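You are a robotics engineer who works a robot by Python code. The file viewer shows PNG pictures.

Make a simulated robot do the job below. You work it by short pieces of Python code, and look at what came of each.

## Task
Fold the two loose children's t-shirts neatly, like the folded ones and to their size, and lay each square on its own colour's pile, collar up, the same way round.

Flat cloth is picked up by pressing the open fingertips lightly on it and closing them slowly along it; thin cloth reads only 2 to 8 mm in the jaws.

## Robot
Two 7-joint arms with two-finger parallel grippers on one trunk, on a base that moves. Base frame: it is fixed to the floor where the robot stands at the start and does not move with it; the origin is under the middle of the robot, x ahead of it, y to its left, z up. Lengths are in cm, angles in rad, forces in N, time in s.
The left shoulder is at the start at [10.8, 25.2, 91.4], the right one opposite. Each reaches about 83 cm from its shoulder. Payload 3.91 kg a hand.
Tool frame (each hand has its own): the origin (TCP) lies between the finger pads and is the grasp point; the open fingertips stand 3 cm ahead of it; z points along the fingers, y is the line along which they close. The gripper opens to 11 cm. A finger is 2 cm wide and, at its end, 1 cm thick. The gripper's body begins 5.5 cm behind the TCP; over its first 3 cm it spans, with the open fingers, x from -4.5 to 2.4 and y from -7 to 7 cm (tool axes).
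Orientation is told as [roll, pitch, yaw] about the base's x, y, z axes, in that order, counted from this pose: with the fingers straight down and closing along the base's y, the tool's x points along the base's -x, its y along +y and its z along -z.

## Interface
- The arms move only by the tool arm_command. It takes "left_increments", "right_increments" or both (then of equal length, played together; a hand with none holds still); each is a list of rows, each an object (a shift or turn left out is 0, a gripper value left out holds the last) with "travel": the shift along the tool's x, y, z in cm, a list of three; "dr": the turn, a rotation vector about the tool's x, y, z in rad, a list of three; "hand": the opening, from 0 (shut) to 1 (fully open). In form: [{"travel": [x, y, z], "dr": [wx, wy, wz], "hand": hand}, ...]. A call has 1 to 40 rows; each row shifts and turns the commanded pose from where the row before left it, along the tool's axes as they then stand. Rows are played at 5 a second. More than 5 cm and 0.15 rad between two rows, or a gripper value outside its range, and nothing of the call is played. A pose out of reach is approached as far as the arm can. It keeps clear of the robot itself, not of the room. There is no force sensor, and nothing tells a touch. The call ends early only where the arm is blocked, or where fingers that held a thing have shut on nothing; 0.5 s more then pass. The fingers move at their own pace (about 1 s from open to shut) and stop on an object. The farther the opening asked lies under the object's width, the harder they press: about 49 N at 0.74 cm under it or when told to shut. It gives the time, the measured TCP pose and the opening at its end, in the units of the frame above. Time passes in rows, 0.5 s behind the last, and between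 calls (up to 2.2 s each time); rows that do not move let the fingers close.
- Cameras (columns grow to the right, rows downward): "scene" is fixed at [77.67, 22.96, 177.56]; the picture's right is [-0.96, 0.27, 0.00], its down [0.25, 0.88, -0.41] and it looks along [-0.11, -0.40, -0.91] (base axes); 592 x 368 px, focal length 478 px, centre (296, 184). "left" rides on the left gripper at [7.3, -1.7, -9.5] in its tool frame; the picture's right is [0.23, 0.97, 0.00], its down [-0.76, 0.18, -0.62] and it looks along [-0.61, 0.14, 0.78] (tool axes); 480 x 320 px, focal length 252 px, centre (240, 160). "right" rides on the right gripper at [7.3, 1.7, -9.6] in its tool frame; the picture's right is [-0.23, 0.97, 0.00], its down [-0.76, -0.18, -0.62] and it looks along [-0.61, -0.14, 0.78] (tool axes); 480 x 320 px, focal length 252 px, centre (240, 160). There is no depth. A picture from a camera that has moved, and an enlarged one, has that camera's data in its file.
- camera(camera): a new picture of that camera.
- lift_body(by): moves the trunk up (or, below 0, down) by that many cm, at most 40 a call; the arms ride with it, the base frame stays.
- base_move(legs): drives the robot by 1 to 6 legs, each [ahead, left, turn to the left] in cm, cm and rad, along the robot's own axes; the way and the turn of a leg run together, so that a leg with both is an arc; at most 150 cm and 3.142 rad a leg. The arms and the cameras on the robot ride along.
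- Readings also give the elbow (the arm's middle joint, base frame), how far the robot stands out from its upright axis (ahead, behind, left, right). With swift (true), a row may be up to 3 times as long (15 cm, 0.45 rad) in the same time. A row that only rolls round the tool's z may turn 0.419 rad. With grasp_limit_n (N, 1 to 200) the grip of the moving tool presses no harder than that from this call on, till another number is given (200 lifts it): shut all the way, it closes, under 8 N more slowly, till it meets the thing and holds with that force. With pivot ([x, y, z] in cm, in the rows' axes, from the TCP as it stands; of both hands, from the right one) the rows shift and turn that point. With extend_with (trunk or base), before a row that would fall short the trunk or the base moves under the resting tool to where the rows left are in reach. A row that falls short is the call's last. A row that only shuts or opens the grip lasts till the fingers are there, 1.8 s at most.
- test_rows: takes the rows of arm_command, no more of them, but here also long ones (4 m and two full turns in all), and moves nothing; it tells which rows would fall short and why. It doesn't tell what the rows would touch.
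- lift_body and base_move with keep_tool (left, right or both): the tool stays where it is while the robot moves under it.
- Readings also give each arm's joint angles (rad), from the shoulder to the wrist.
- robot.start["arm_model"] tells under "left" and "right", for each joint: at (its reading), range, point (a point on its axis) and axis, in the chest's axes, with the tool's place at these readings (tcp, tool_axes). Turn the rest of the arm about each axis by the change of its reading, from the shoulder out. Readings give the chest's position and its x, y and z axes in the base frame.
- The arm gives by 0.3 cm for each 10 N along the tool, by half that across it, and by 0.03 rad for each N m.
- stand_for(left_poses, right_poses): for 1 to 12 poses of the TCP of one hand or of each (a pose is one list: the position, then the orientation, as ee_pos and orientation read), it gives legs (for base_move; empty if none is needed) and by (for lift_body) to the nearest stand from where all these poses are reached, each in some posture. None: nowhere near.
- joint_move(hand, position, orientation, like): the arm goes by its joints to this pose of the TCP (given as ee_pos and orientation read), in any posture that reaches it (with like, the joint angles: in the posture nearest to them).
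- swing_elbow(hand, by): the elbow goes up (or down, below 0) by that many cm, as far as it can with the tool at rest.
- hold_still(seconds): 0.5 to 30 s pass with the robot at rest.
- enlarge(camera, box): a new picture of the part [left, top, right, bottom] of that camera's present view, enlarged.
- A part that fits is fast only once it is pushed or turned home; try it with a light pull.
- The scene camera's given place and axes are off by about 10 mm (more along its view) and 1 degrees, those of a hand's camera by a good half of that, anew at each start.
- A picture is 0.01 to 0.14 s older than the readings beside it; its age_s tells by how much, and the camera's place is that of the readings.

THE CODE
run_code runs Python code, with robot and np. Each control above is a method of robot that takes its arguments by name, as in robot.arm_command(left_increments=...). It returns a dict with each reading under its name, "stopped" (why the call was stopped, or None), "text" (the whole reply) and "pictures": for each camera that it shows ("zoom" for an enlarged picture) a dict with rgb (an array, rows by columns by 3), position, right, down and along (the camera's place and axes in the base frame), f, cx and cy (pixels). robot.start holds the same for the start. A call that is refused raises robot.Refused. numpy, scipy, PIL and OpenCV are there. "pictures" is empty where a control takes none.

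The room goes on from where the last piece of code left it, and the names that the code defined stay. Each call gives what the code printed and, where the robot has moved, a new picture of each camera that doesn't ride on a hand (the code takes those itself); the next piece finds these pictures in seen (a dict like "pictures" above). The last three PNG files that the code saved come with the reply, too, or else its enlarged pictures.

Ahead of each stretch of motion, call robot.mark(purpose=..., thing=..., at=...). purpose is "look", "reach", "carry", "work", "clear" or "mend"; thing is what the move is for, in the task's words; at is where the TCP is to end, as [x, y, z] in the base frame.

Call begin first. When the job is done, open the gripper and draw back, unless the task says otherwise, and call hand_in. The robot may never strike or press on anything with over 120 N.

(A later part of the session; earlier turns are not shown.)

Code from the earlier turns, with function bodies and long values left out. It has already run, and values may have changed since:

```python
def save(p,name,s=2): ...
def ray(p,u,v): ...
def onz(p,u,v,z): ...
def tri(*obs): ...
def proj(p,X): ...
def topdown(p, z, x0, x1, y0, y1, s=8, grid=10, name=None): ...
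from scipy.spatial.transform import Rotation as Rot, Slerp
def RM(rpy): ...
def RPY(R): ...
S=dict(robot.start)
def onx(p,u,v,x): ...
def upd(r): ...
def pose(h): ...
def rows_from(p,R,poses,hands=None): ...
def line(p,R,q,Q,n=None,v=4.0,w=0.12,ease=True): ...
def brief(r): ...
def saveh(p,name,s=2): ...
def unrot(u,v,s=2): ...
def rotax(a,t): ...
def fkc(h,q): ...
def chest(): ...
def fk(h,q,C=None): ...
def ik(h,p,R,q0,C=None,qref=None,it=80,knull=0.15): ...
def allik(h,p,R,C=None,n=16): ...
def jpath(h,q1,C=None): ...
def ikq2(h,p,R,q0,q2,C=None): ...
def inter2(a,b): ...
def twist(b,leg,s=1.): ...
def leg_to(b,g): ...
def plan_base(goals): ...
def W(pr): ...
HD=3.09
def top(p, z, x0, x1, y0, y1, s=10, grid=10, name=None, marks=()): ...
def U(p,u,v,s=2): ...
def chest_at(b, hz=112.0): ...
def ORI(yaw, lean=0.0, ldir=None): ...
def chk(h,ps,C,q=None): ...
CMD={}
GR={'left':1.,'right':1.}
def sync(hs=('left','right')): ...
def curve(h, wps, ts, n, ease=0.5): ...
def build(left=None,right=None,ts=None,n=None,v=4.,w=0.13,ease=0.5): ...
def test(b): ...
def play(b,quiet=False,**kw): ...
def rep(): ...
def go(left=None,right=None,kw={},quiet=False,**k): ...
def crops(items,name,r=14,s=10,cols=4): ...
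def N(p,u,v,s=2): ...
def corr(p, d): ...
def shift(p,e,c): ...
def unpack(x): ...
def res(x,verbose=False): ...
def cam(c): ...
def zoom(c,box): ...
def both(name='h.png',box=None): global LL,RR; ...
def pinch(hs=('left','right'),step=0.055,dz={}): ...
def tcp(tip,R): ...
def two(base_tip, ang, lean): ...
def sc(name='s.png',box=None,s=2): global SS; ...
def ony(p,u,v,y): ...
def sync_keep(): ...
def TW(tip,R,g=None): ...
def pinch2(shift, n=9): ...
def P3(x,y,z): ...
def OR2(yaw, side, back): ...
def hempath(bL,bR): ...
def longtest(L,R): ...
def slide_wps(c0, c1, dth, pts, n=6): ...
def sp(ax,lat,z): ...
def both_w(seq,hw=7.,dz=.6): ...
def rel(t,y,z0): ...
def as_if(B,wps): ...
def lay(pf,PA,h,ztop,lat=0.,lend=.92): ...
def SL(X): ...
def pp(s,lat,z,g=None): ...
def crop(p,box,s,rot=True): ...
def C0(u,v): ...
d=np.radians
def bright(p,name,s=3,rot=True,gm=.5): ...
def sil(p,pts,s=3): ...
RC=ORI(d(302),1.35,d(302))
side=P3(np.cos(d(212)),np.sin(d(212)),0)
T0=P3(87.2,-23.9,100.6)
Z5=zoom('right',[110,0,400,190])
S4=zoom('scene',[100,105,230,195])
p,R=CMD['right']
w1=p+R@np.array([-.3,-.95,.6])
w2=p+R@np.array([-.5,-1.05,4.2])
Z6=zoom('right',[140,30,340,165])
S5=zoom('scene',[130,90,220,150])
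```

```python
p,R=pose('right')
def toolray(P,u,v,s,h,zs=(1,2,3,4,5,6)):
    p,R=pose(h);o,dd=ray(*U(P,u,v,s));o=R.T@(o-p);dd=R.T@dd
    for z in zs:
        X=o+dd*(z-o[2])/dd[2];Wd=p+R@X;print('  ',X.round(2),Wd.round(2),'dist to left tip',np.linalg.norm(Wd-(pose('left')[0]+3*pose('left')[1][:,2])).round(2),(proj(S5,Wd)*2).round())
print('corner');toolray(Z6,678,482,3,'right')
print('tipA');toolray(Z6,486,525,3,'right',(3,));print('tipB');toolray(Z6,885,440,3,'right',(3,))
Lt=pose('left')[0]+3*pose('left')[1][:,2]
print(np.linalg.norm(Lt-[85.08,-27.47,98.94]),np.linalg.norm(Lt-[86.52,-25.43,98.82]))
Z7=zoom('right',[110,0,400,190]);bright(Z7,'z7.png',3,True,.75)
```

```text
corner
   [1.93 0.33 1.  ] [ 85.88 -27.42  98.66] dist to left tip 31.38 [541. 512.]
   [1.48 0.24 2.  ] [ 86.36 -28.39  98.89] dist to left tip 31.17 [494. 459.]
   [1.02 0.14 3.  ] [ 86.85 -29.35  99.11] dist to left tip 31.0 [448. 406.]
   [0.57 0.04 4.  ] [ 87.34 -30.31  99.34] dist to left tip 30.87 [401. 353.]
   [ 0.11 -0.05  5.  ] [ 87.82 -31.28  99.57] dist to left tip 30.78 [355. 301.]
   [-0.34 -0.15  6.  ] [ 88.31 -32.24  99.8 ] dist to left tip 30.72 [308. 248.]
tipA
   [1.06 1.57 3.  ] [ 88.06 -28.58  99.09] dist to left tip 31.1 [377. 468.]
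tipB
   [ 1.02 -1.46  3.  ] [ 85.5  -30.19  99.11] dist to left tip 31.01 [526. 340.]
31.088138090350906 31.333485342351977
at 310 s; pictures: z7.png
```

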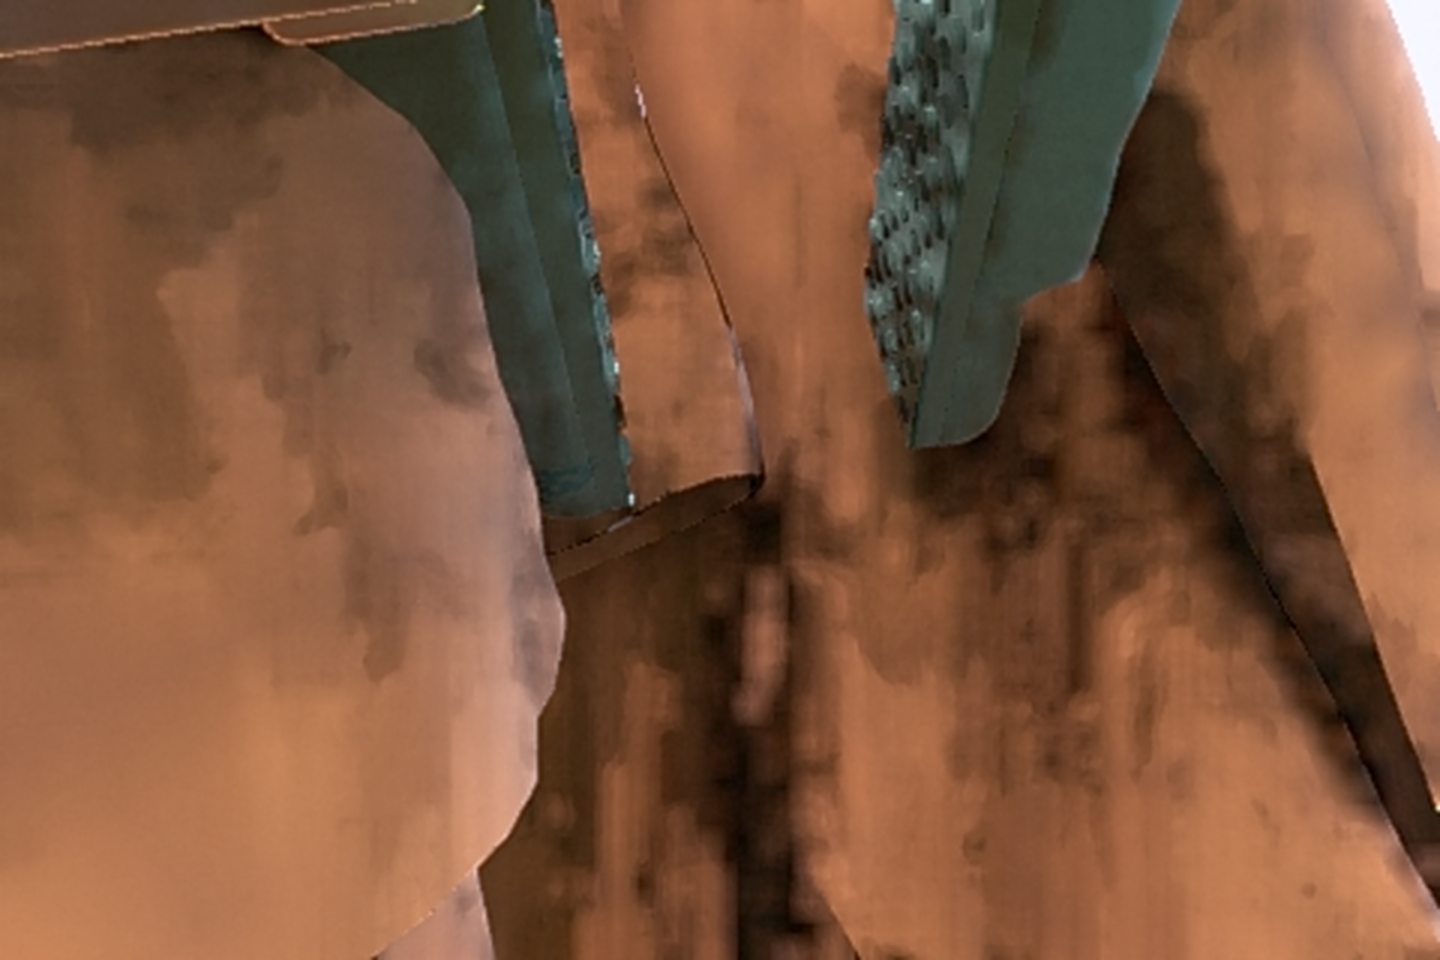

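```python
p,R=CMD['right'];A=p+R@np.array([0,1.45,3.])
for dl in(24,20,16,12):
    R2=Rot.from_euler('z',d(dl)).as_matrix()@R;p2=A+.4*R[:,2]-R2@np.array([0,1.45,3.])
    bb=build(None,[(p2,R2,.27)],n=5)
    if test(bb): break
print(dl)
robot.mark(purpose='reach',thing='orange t-shirt hem corner',at=[float(a) for a in p2])
play(bb)
Z6=zoom('right',[140,30,340,165]);bright(Z6,'z6.png',3,True,.75)
S5=zoom('scene',[130,90,220,150]);bright(S5,'s5.png',2,False,.65)
```

```text
5 rows: right hand would fall short: row 3, 4, 5 (row 3: the arm is stretched; short by 0.3 cm and 0.07 rad; no clear posture reaches the last pose from here; it does with the base 10.0 cm ahead and 0.0 to the left; it does with the tool turned by [-0.087, 0.07, -0.506] rad about the base axes; with extend_with the robot looks for a place from which the rows are in reach)
5 rows: right hand would fall short: row 4, 5 (row 4: the arm is stretched; short by 0.4 cm and 0.07 rad; no clear posture reaches the last pose from here; it does with the base 10.0 cm ahead and 0.0 to the left; it does with the tool turned by [-0.087, 0.07, -0.506] rad about the base axes; with extend_with the robot looks for a place from which the rows are in reach)
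5 rows: every row is in reach
16
left [ 85.92 -27.86 132.88] off [ 0.   -0.09 -0.03] rot [0. 0. 0.] w 0.25 q [ 2.8   0.26 -1.46  1.06  1.84 -1.96 -0.65]
right [ 85.32 -27.88 100.8 ] off [0.18 0.46 0.17] rot [-0.002  0.003 -0.08 ] w 2.89 q [ 1.91 -0.3  -0.9   0.19  2.16 -1.91 -1.69]
t 311.4 chest [133.8, -19.2, 112.07]
at 312 s; pictures: scene, z6.png, s5.png
```

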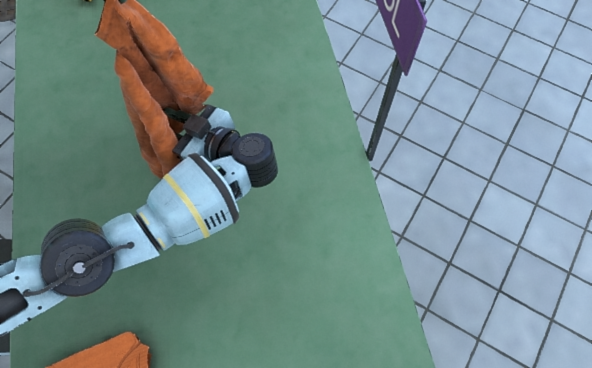

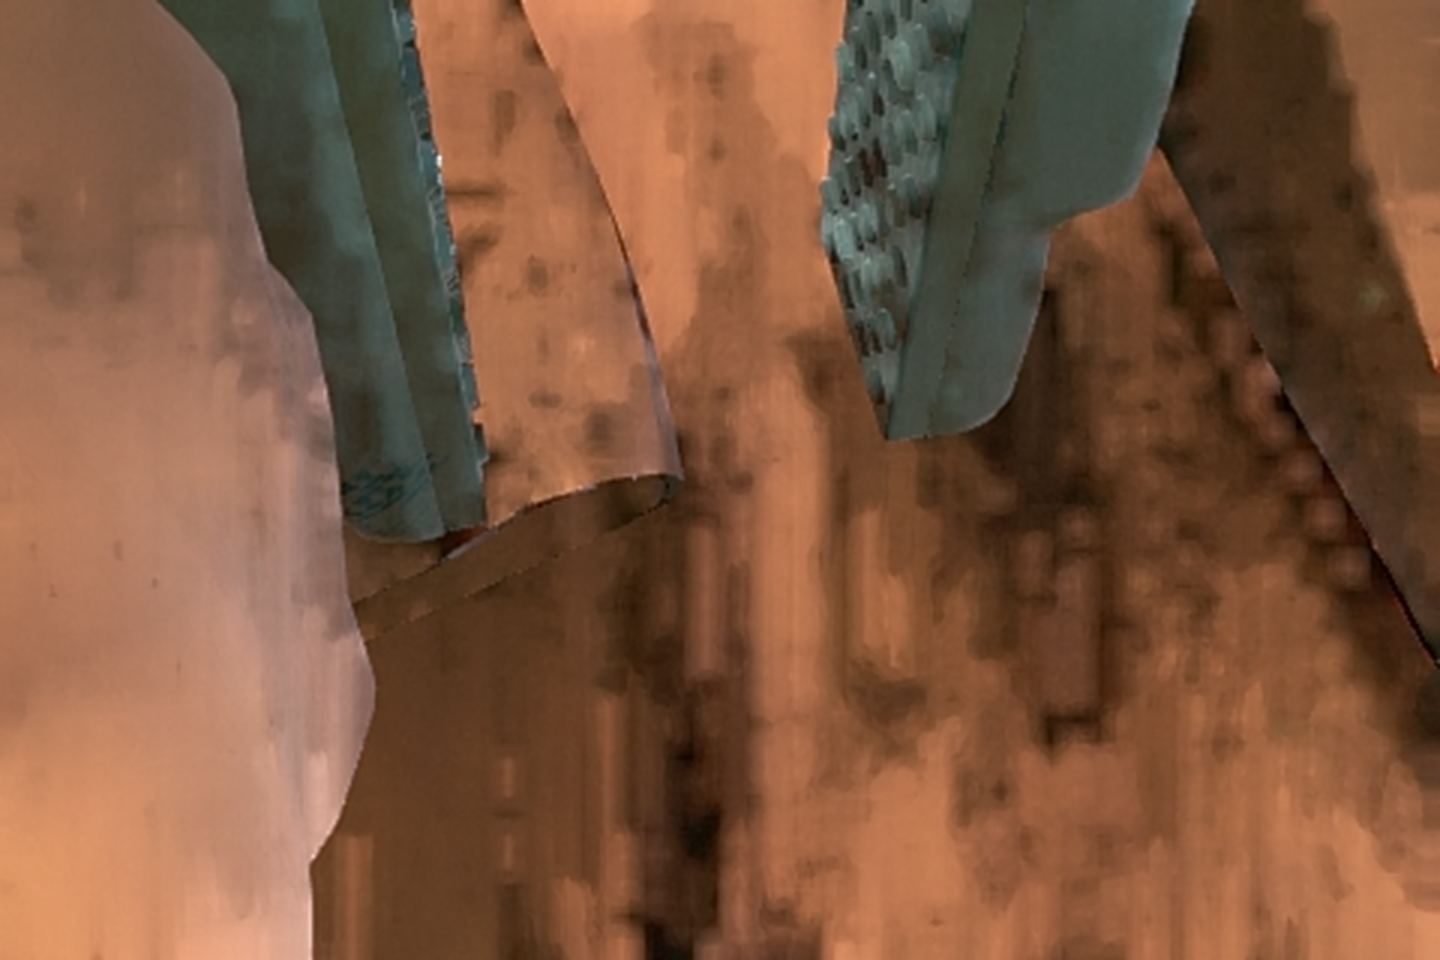

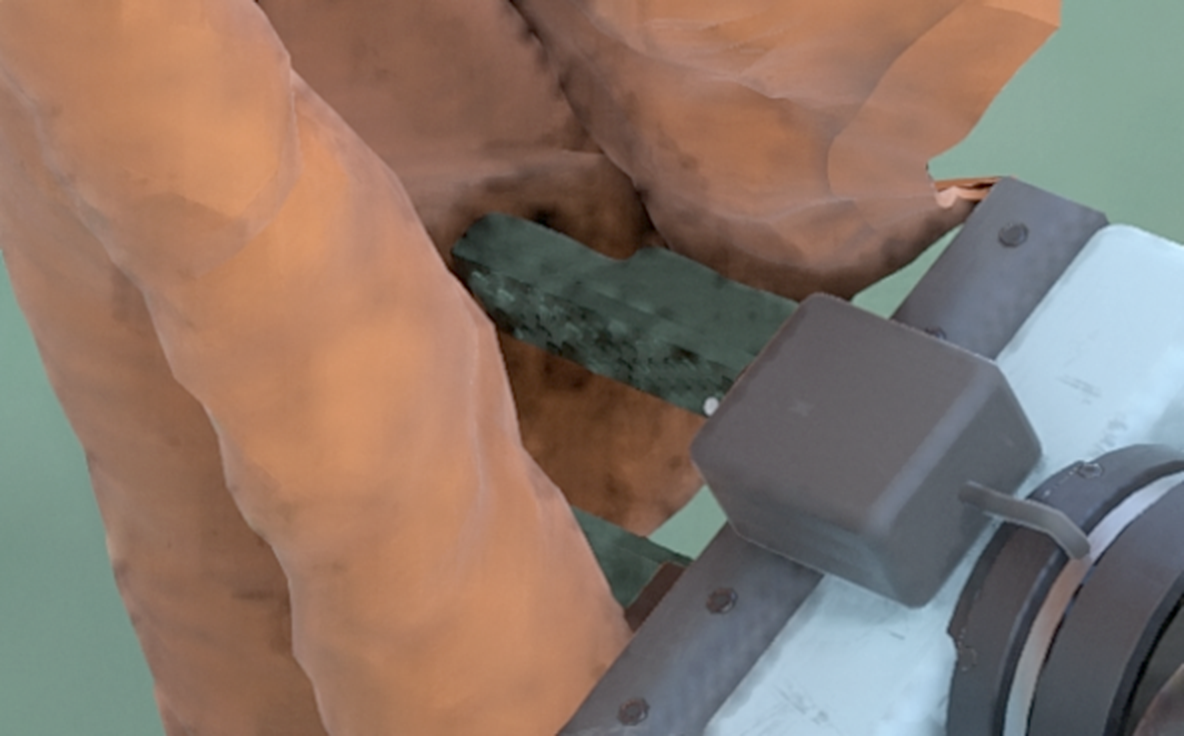

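```python
print(S['right_joint angles'])
p,R=CMD['right']
pinch2({'right':1.2*R[:,1]},n=5)
Z6=zoom('right',[140,30,340,165]);bright(Z6,'z6.png',3,True,.75)
S5=zoom('scene',[130,90,220,150]);bright(S5,'s5.png',2,False,.65)
```

```text
[1.911, -0.3, -0.895, 0.19, 2.157, -1.913, -1.686]
left [ 85.93 -27.87 132.89] off [ 0.01 -0.1  -0.02] rot [0. 0. 0.] w 0.25 q [ 2.81  0.26 -1.46  1.05  1.84 -1.96 -0.65]
right [ 86.16 -27.09 100.77] off [0.22 0.36 0.14] rot [ 0.001  0.001 -0.08 ] w 0.0 q [ 1.81 -0.15 -0.94  0.55  2.23 -1.81 -1.53]
t 318.6 chest [133.78, -19.23, 111.96]
at 319 s; pictures: scene, z6.png, s5.png
```

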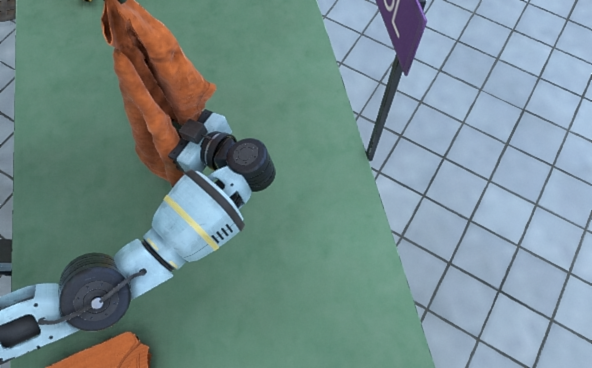

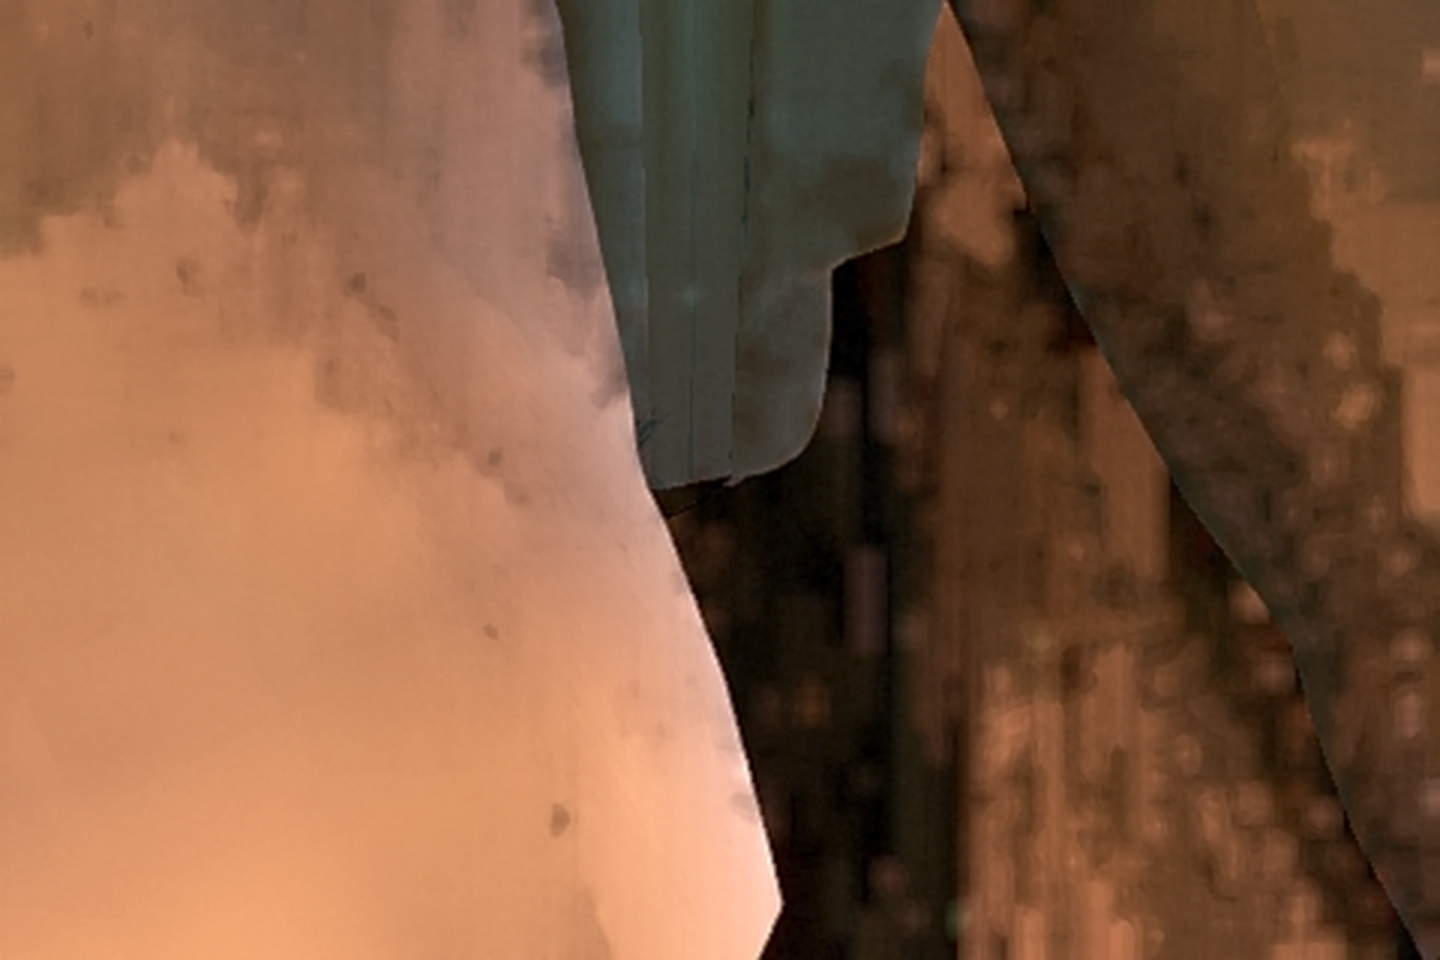

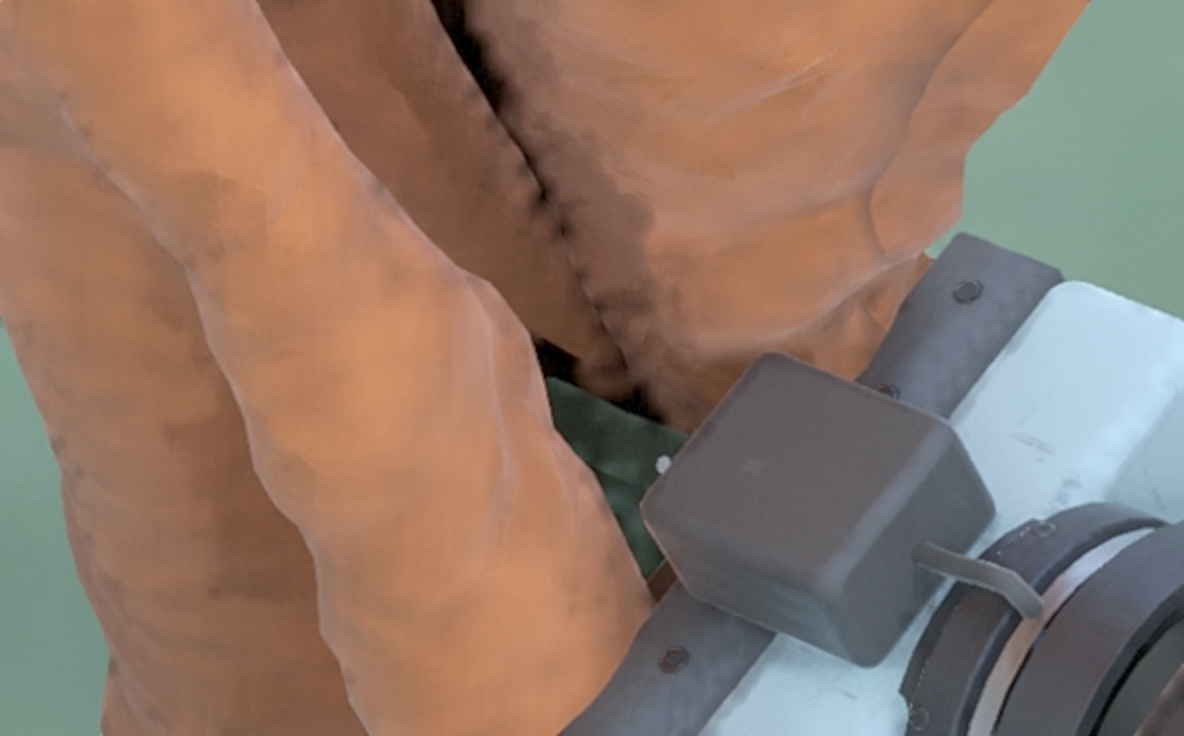

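```python
sync(['right']);GR['right']=0.
robot.mark(purpose='mend',thing='orange t-shirt hem corner',at=[88,-6,103])
Rw=[TW(P3(92,-26.5,100.2),ORI(d(305),1.35,d(305))),TW(P3(96,-21,100.5),ORI(d(292),1.33,d(292))),TW(P3(95,-13,101.5),ORI(d(280),1.3,d(280))),TW(P3(89,-8,102),ORI(d(275),1.25,d(275)),.4)]
go(None,Rw,v=3.,w=.1)
upd(robot.hold_still(seconds=2))
Z5=zoom('right',[110,0,400,190]);bright(Z5,'z5.png',3,True,.65)
S4=zoom('scene',[70,60,260,200]);bright(S4,'s4.png',2,False,.65)
```

```text
13 rows: every row is in reach
left [ 85.94 -27.87 132.9 ] off [ 0.02 -0.1  -0.01] rot [0. 0. 0.] w 0.25 q [ 2.81  0.25 -1.46  1.05  1.84 -1.96 -0.65]
right [ 88.76  -5.09 102.96] off [0.01 0.07 0.01] rot [-0.005 -0.002  0.   ] w 4.35 q [ 1.42  0.7  -0.67  1.71  2.13 -1.26 -0.94]
t 321.8 chest [133.78, -19.22, 111.88]
at 325 s; pictures: scene, z5.png, s4.png
```

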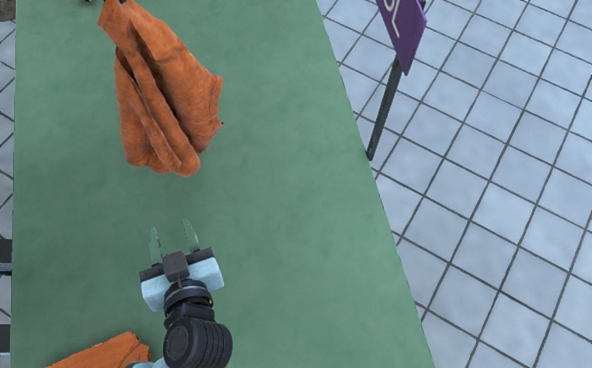

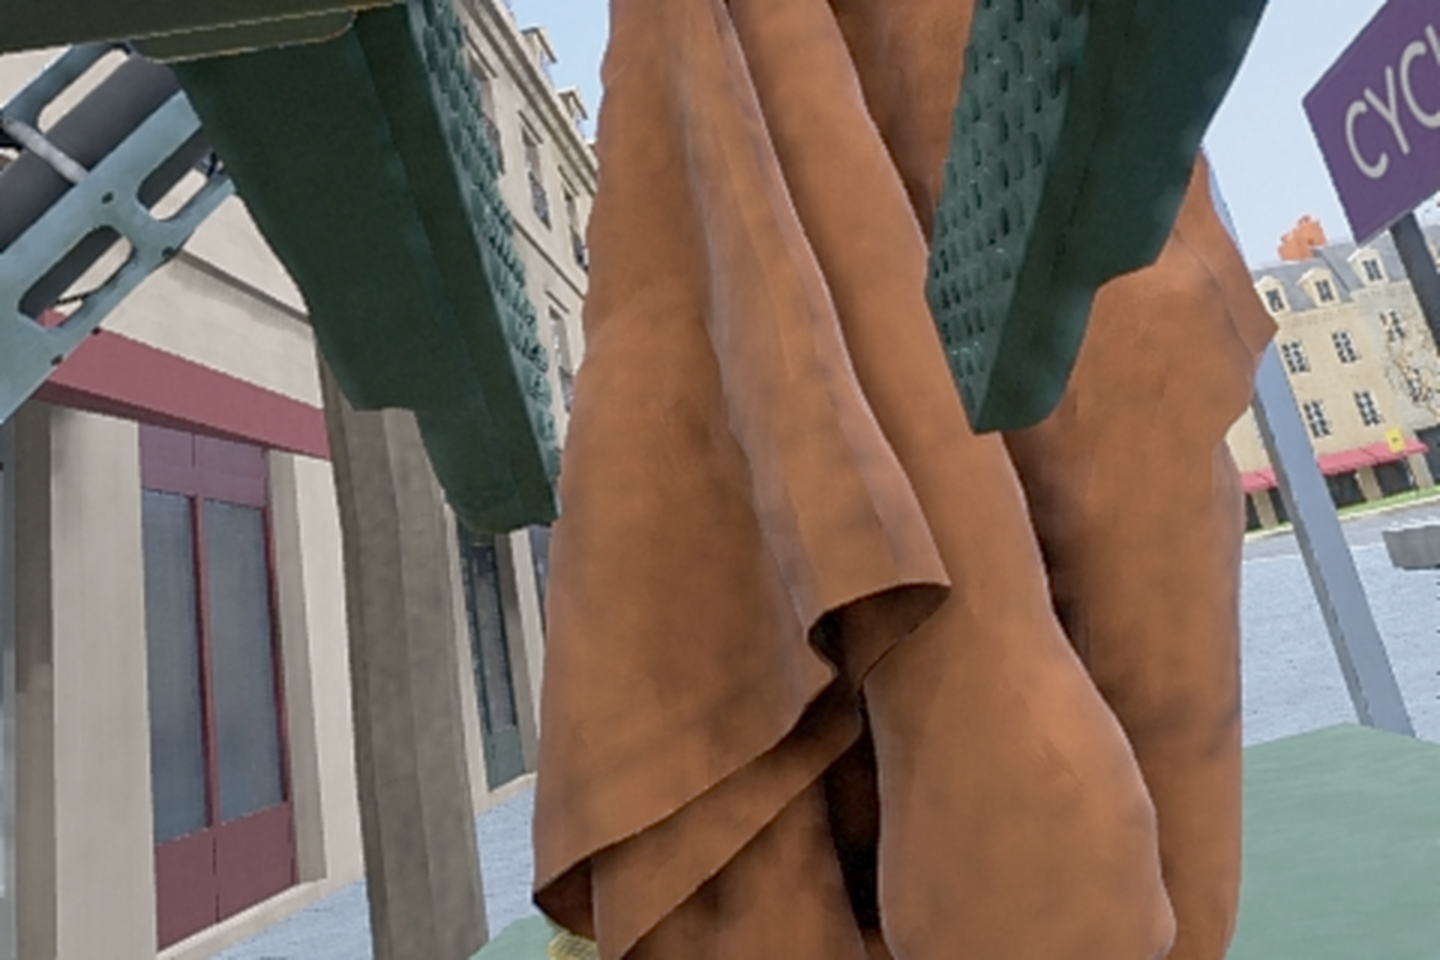

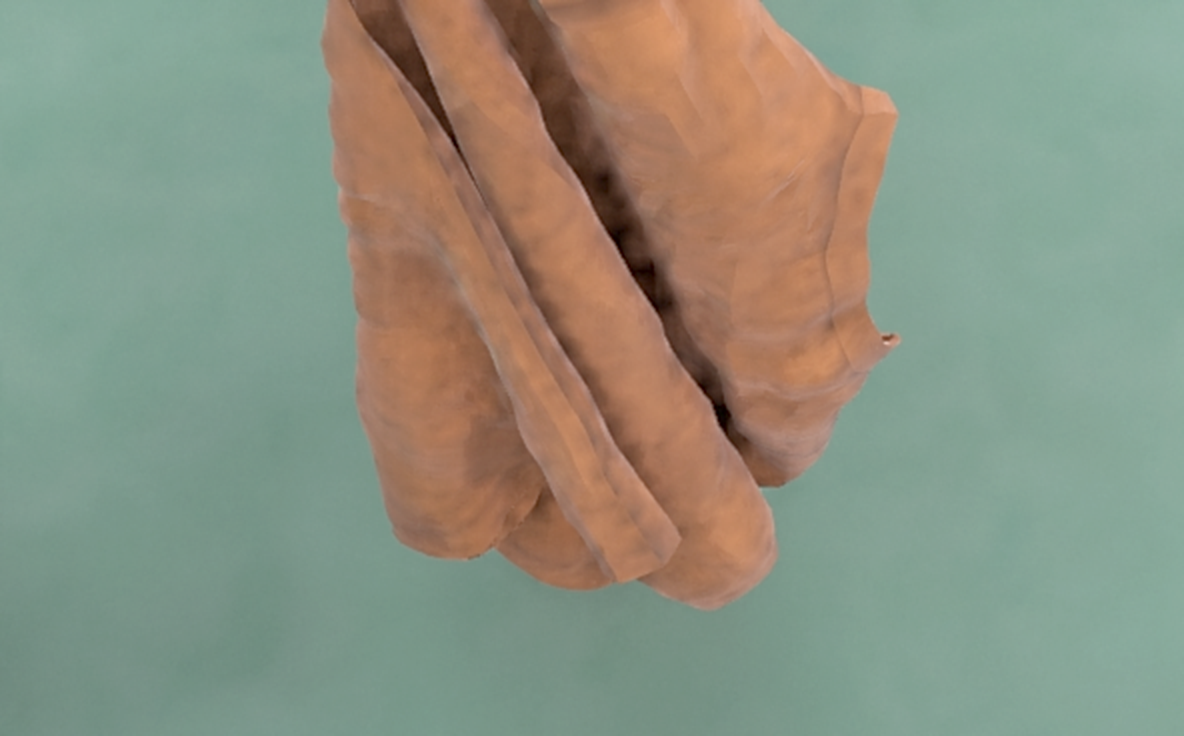

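```python
Z6=zoom('right',[150,10,300,110]);bright(Z6,'z6.png',3,True,.7)
S5=zoom('scene',[130,130,210,185]);bright(S5,'s5.png',2,False,.7)
for nm,a,b in [('seam',(948,585),(680,540)),('front',(820,612),(618,582)),('mid',(900,584),(660,567)),('valley',(836,675),(545,485)),('hemL',(533,893),(392,530)),('p2',(1172,935),(775,560))]:
    print(nm,tri(U(Z5,*a,3),N(S4,*b,2)))
```

```text
seam (array([ 85.52, -20.12,  99.55]), [0.44, 0.44])
front (array([ 87.98, -19.1 ,  99.56]), [0.59, 0.59])
mid (array([ 86.44, -19.2 ,  99.74]), [0.53, 0.53])
valley (array([ 88.83, -24.01,  98.38]), [0.45, 0.45])
hemL (array([ 95.58, -25.59,  95.23]), [0.28, 0.28])
p2 (array([ 82.77, -22.26,  92.37]), [0.22, 0.22])
at 326 s; pictures: z6.png, s5.png
```

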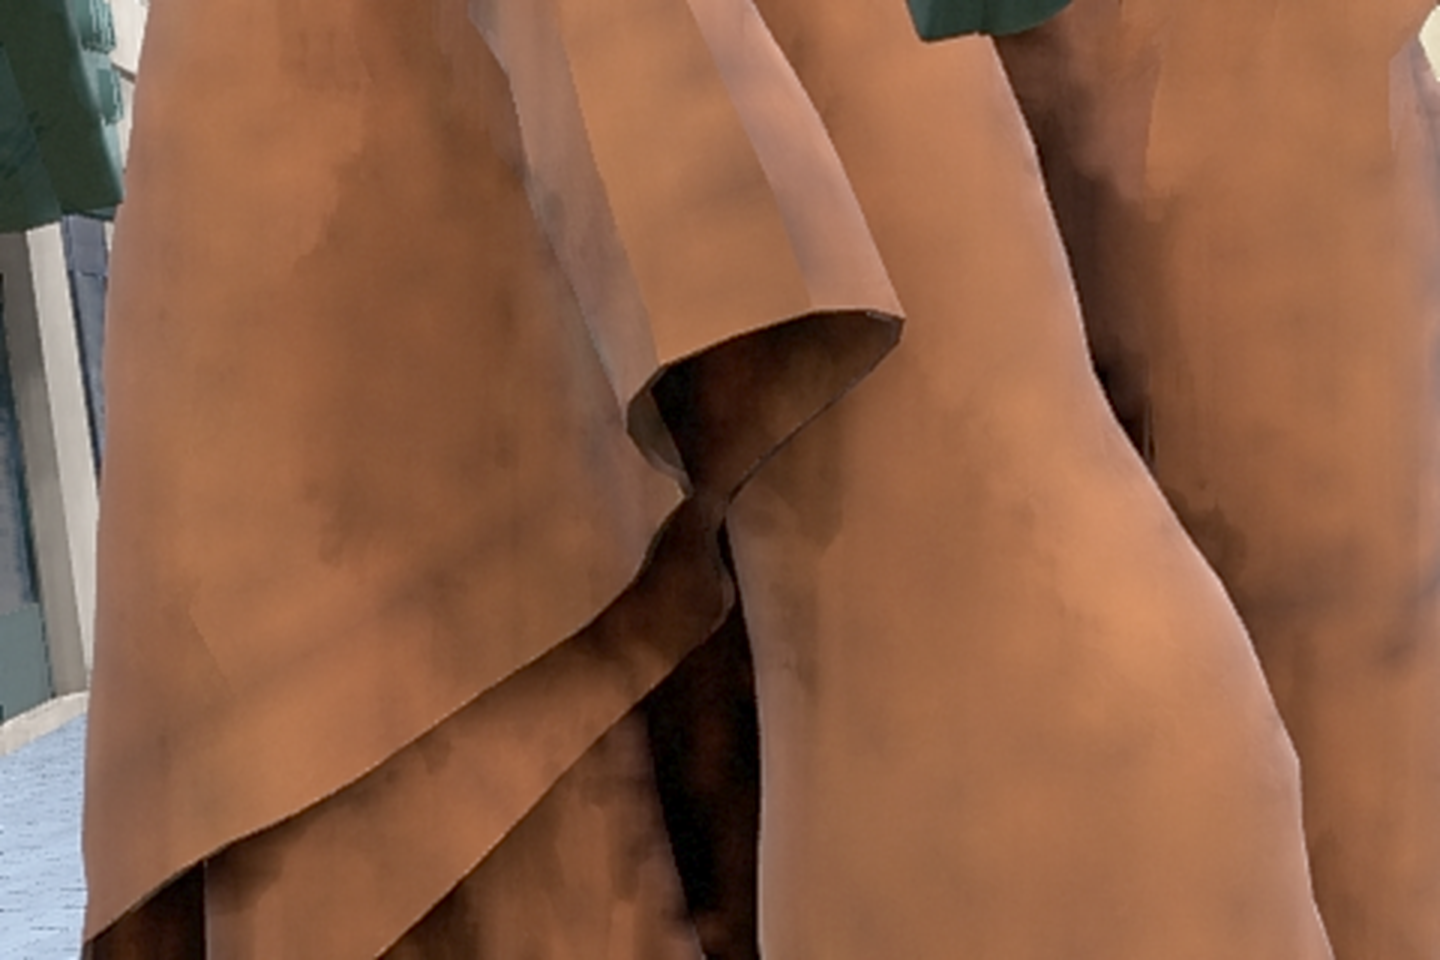

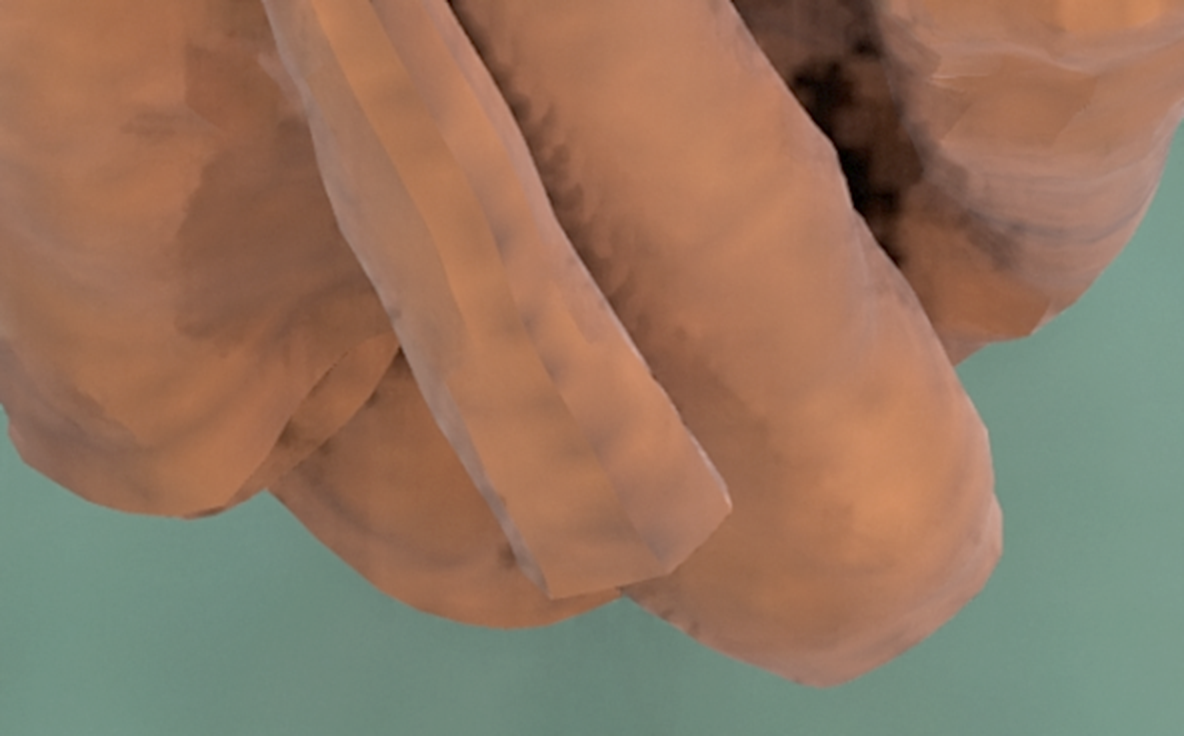

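```python
RC=ORI(d(292),1.35,d(292));T1=P3(87.4,-21.7,100.7)
robot.mark(purpose='reach',thing='orange t-shirt hem corner',at=[float(a) for a in tcp(T1,RC)])
go(None,[TW(T1-4.5*RC[:,2],RC,.45)],v=3.,w=.1)
Z7=zoom('right',[140,30,340,165]);bright(Z7,'z7.png',3,True,.75)
S6=zoom('scene',[130,135,220,195]);bright(S6,'s6.png',2,False,.7)
```

```text
5 rows: every row is in reach
left [ 85.94 -27.84 132.9 ] off [ 0.02 -0.07 -0.01] rot [0. 0. 0.] w 0.25 q [ 2.81  0.26 -1.46  1.05  1.84 -1.96 -0.65]
right [ 84.74 -14.86 102.34] off [ 0.08  0.05 -0.  ] rot [-0.001 -0.001 -0.004] w 4.96 q [ 1.58  0.31 -0.77  1.23  2.18 -1.5  -1.18]
t 327.4 chest [133.81, -19.21, 111.98]
at 328 s; pictures: scene, z7.png, s6.png
```

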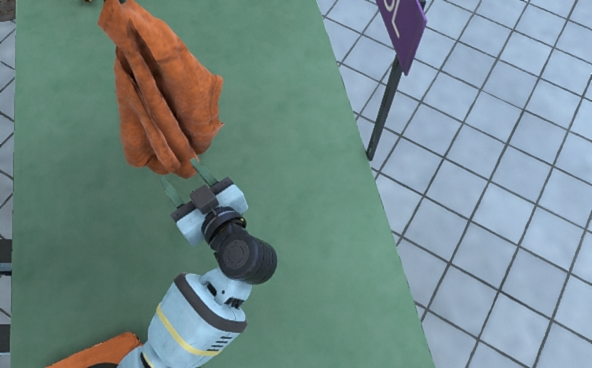

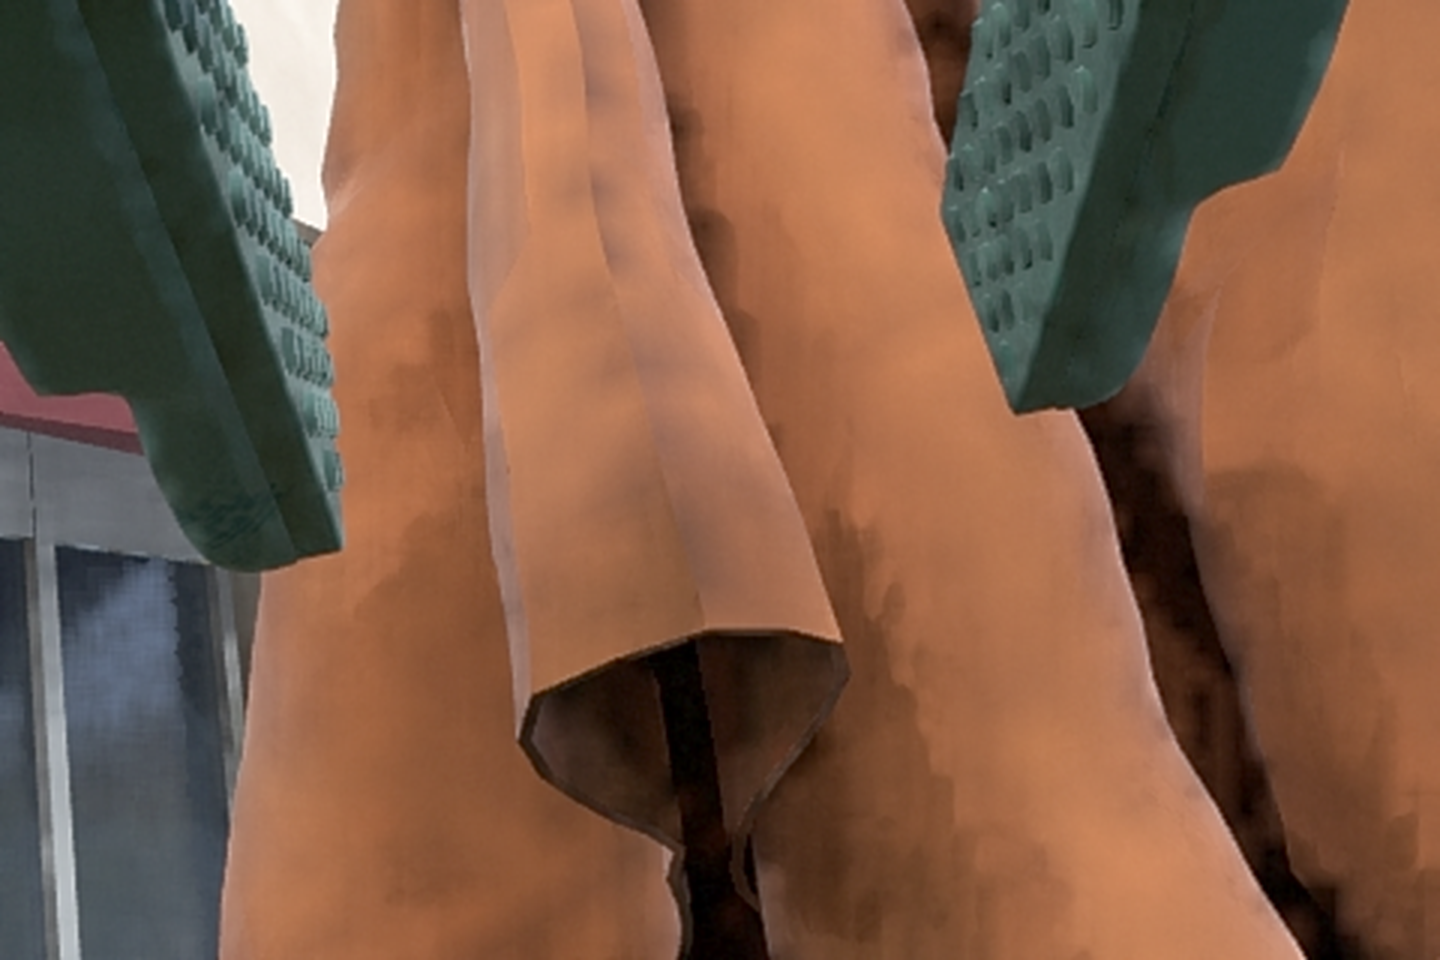

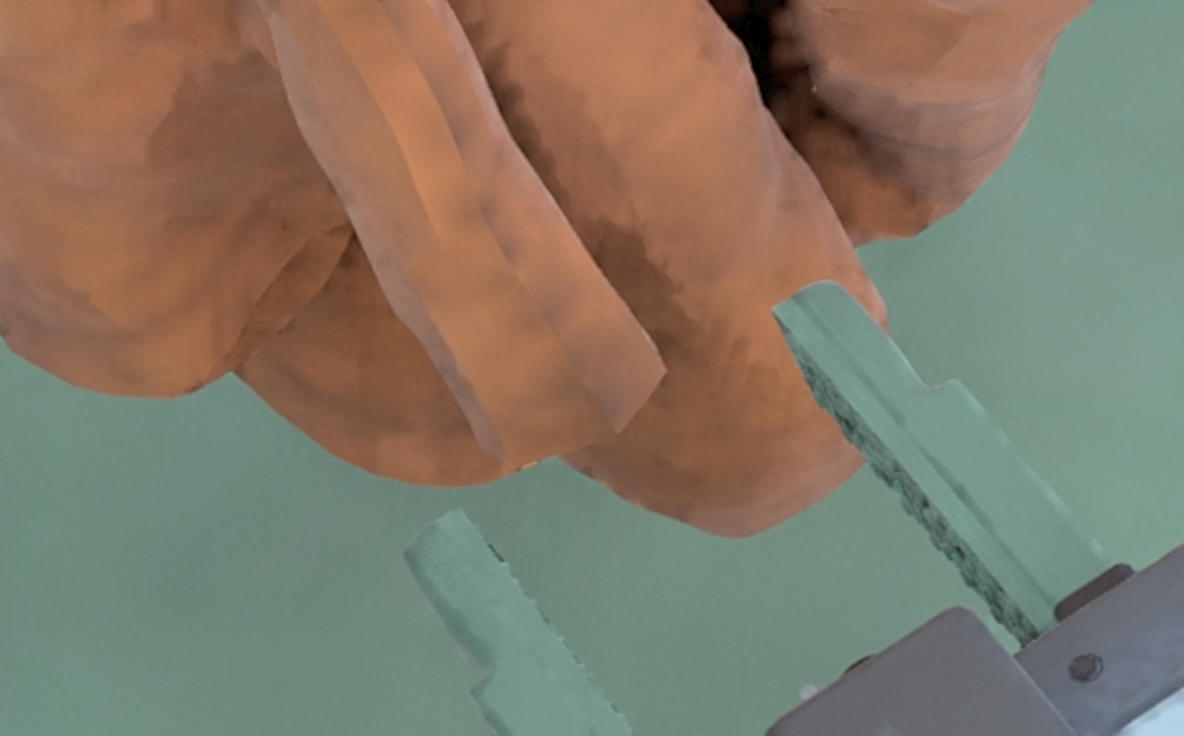

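```python
p,R=pose('right');Xs=[]
for nm,a,b in [('seam',(706,630),(618,433)),('l',(533,695),(510,468)),('r',(840,643),(665,372))]:
    X,e=tri(U(Z7,*a,3),N(S6,*b,2));Xs.append(R.T@(X-p));print(nm,X,e,Xs[-1].round(2))
sm=Xs[0];ly=(Xs[1][1]+Xs[2][1]+sm[1])/3
mv=np.array([sm[0]-1.7,ly,sm[2]-.2]);print(mv)
if abs(mv[0])<1.5 and abs(mv[1])<1.2 and 3.5<mv[2]<6.5:
    pc,Rc=CMD['right']
    go(None,[(pc+Rc@(mv*[1,1,.3]),Rc,.42),(pc+Rc@mv,Rc,.42)],n=5,ts=[.4,1])
    Z8=zoom('right',[140,30,340,165]);bright(Z8,'z8.png',2,True,.75)
    pinch2({'right':np.zeros(3)},n=5)
    Z9=zoom('right',[140,30,340,165]);bright(Z9,'z9.png',2,True,.75)
```

```text
seam [ 86.19 -18.63  99.8 ] [0.06, 0.06] [ 1.6  -0.05  4.5 ]
l [ 87.75 -18.6   99.66] [0.01, 0.01] [1.62 1.41 5.06]
r [ 85.38 -19.55  99.55] [0.05, 0.05] [ 1.72 -1.14  5.09]
[-0.10172549  0.07074147  4.29553917]
5 rows: every row is in reach
left [ 85.92 -27.87 132.89] off [ 0.   -0.1  -0.02] rot [0. 0. 0.] w 0.25 q [ 2.81  0.26 -1.46  1.05  1.84 -1.96 -0.65]
right [ 86.36 -18.77 101.47] off [ 0.06  0.03 -0.03] rot [-0.001 -0.001 -0.004] w 4.65 q [ 1.55  0.27 -0.79  1.3   2.13 -1.41 -1.15]
t 329.1 chest [133.8, -19.23, 111.98]
left [ 85.93 -27.87 132.89] off [ 0.01 -0.1  -0.02] rot [0. 0. 0.] w 0.25 q [ 2.81  0.26 -1.46  1.05  1.84 -1.96 -0.65]
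right [ 86.32 -18.72 101.47] off [ 0.02  0.08 -0.03] rot [-0.    -0.002 -0.003] w 0.25 q [ 1.55  0.27 -0.79  1.3   2.13 -1.41 -1.15]
t 332.1 chest [133.8, -19.23, 111.98]
at 333 s; pictures: scene, z8.png, z9.png
```

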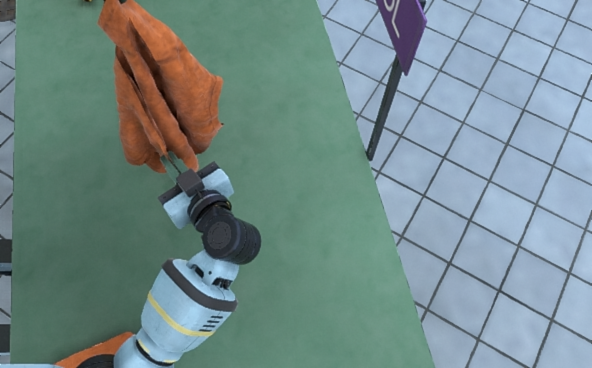

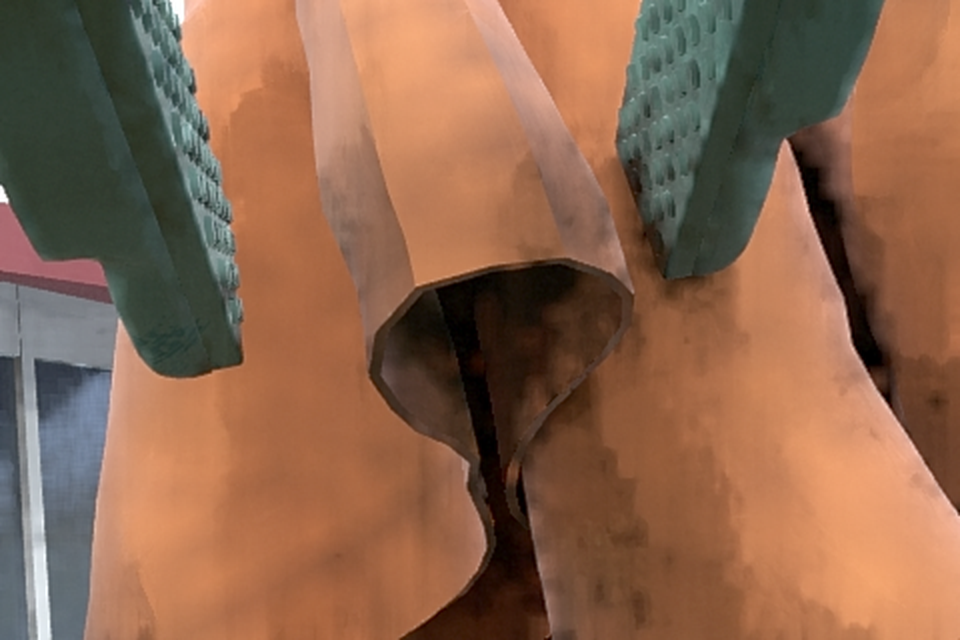

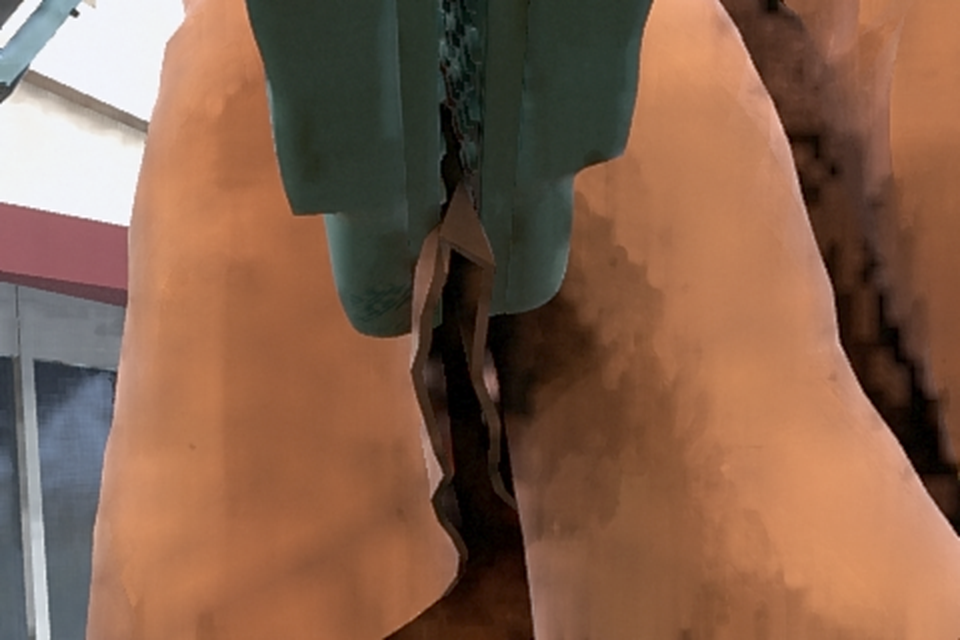

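```python
sync();GR['left']=0.;GR['right']=0.
def Ry(t): return Rot.from_euler('y',t).as_matrix()
def Rg(h,th,lean,mis=0.):
    # th: the cloth's slope at the grip (0 hanging, + running away from the robot, - toward it); lean: of the fingers, + away from the robot
    R0=ORI(d(90 if h=='left' else 270),mis,d(270)) if mis else ORI(d(90 if h=='left' else 270))
    R1=Ry(th)@R0;ax=R1[:,0]*np.sign(R1[1,0])
    return Rot.from_rotvec(ax*(lean-th)).as_matrix()@R1
print(Rg('left',np.pi/2,0,d(30)).round(2),Rg('left',0,.5,d(30)).round(2))
XC=98.;yL,yR=-45.,-14.5;MIS=d(28)
def laypath(x0,XC):
    L=[];R=[]
    for xl,zl,th,ln in[(x0,130.5,0,.55),(x0+14,121,.2,.5),(x0+27,108,.35,.35),(XC+11,96,.6,.15),(XC+19,86.5,1.,0),(XC+23,82,1.5,0)]:
        L.append(TW(P3(xl,yL,zl),Rg('left',th,ln,MIS)))
        R.append(TW(P3(xl-9.3*np.sin(th),yR,max(zl-9.3*np.cos(th),81.6)),Rg('right',th,ln)))
    return L,R
for bx in(139,144,148):
    L,R=laypath(70,XC);B=[bx,-25,HD]
    print(bx,end=' ');longtest([TW(P3(82,-38,130),Rg('left',0,.4,MIS/2))]+as_if(B,L),[TW(P3(82,-12,112),ORI(d(275),.7,d(270)))]+as_if(B,R))
```

```text
[[ 0.5  -0.87  0.  ]
 [-0.87 -0.5  -0.  ]
 [ 0.    0.   -1.  ]] [[-0.   -0.88 -0.48]
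 [-0.87  0.24 -0.44]
 [ 0.5   0.42 -0.76]]
139 left hand would fall short: row 5, 6, 7 (row 5: joint 4 at its end (1 is at the shoulder); short by 1.4 cm and 0.017 rad; no clear posture reaches the last pose from here; it does with the base -10.0 cm ahead and 0.0 to the left and the trunk moved by -30.0; with extend_with the robot looks for a place from which the rows are in reach)
144 left hand would fall short: row 2, 6, 7 (row 2: the arm is stretched; short by 3.7 cm and 0.07 rad; the last pose is in reach with the trunk moved by 10.0 cm; with extend_with the robot looks for a place from which the rows are in reach)
right hand would fall short: row 2 (row 2: the arm would meet the robot's body; short by 2.2 cm and 0.105 rad; another posture of the arm reaches the last pose; with extend_with the robot looks for a place from which the rows are in reach)
148 left hand would fall short: row 2, 3, 7 (row 2: the arm is stretched; short by 8.5 cm and 0.105 rad; the last pose is in reach with the trunk moved by 10.0 cm; with extend_with the robot looks for a place from which the rows are in reach)
right hand would fall short: row 2, 3 (row 2: the arm is stretched; short by 7.2 cm and 0.279 rad; another posture of the arm reaches the last pose; with extend_with the robot looks for a place from which the rows are in reach)
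at 333 s; pictures: scene
```

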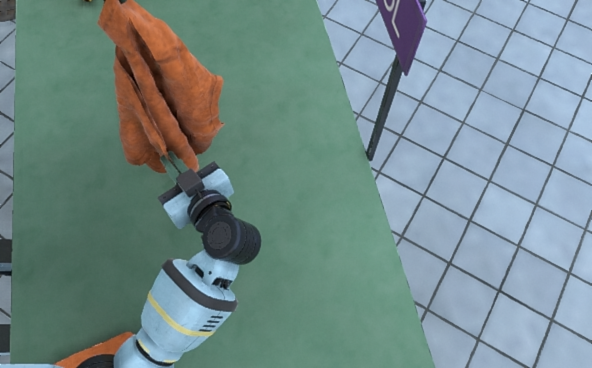

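```python
x0=71.
Lw=[TW(P3(84,-33,130.3),Rg('left',0,.35,d(5))),TW(P3(79,-40,130.5),Rg('left',0,.45,d(16))),TW(P3(x0,yL,130.5),Rg('left',0,.55,MIS))]
Rw=[TW(P3(85,-15.5,105.5),ORI(d(282),1.0,d(280))),TW(P3(80,-14.5,113.5),ORI(d(273),.6,d(235))),TW(P3(x0,-15,121.2),Rg('right',0,.55))]
bb=build(Lw,Rw,v=2.6,w=.1)
tips={h:np.array([a[0]+3*a[1][:,2] for a in bb[h][1]]) for h in bb};print(np.linalg.norm(tips['left']-tips['right'],axis=1).round(1))
if test(bb):
    robot.mark(purpose='work',thing='orange t-shirt',at=[float(a) for a in Lw[-1][0]])
    play(bb);upd(robot.hold_still(seconds=2));both('h.png');sc('s.png')
```

```text
[29.9 29.8 29.9 30.1 30.4 30.3 30.2 30.1 30.1 30.2 30.3 30.5 30.7 30.9
 31.1 31.2 31.2 31.3 31.3 31.4]
20 rows: every row is in reach
left [ 72.58 -43.66 132.78] off [0.01 0.14 0.02] rot [0.002 0.003 0.001] w 0.25 q [ 2.78  0.3  -1.74  0.84  1.36 -1.76 -1.3 ]
right [ 72.68 -15.1  123.73] off [ 0.11 -0.1  -0.03] rot [ 0.004  0.002 -0.   ] w 0.25 q [ 2.51 -0.06 -1.3   0.72  1.3  -1.65 -0.86]
t 337.9 chest [133.79, -19.22, 111.94]
at 340 s; pictures: scene, h.png, s.png
```

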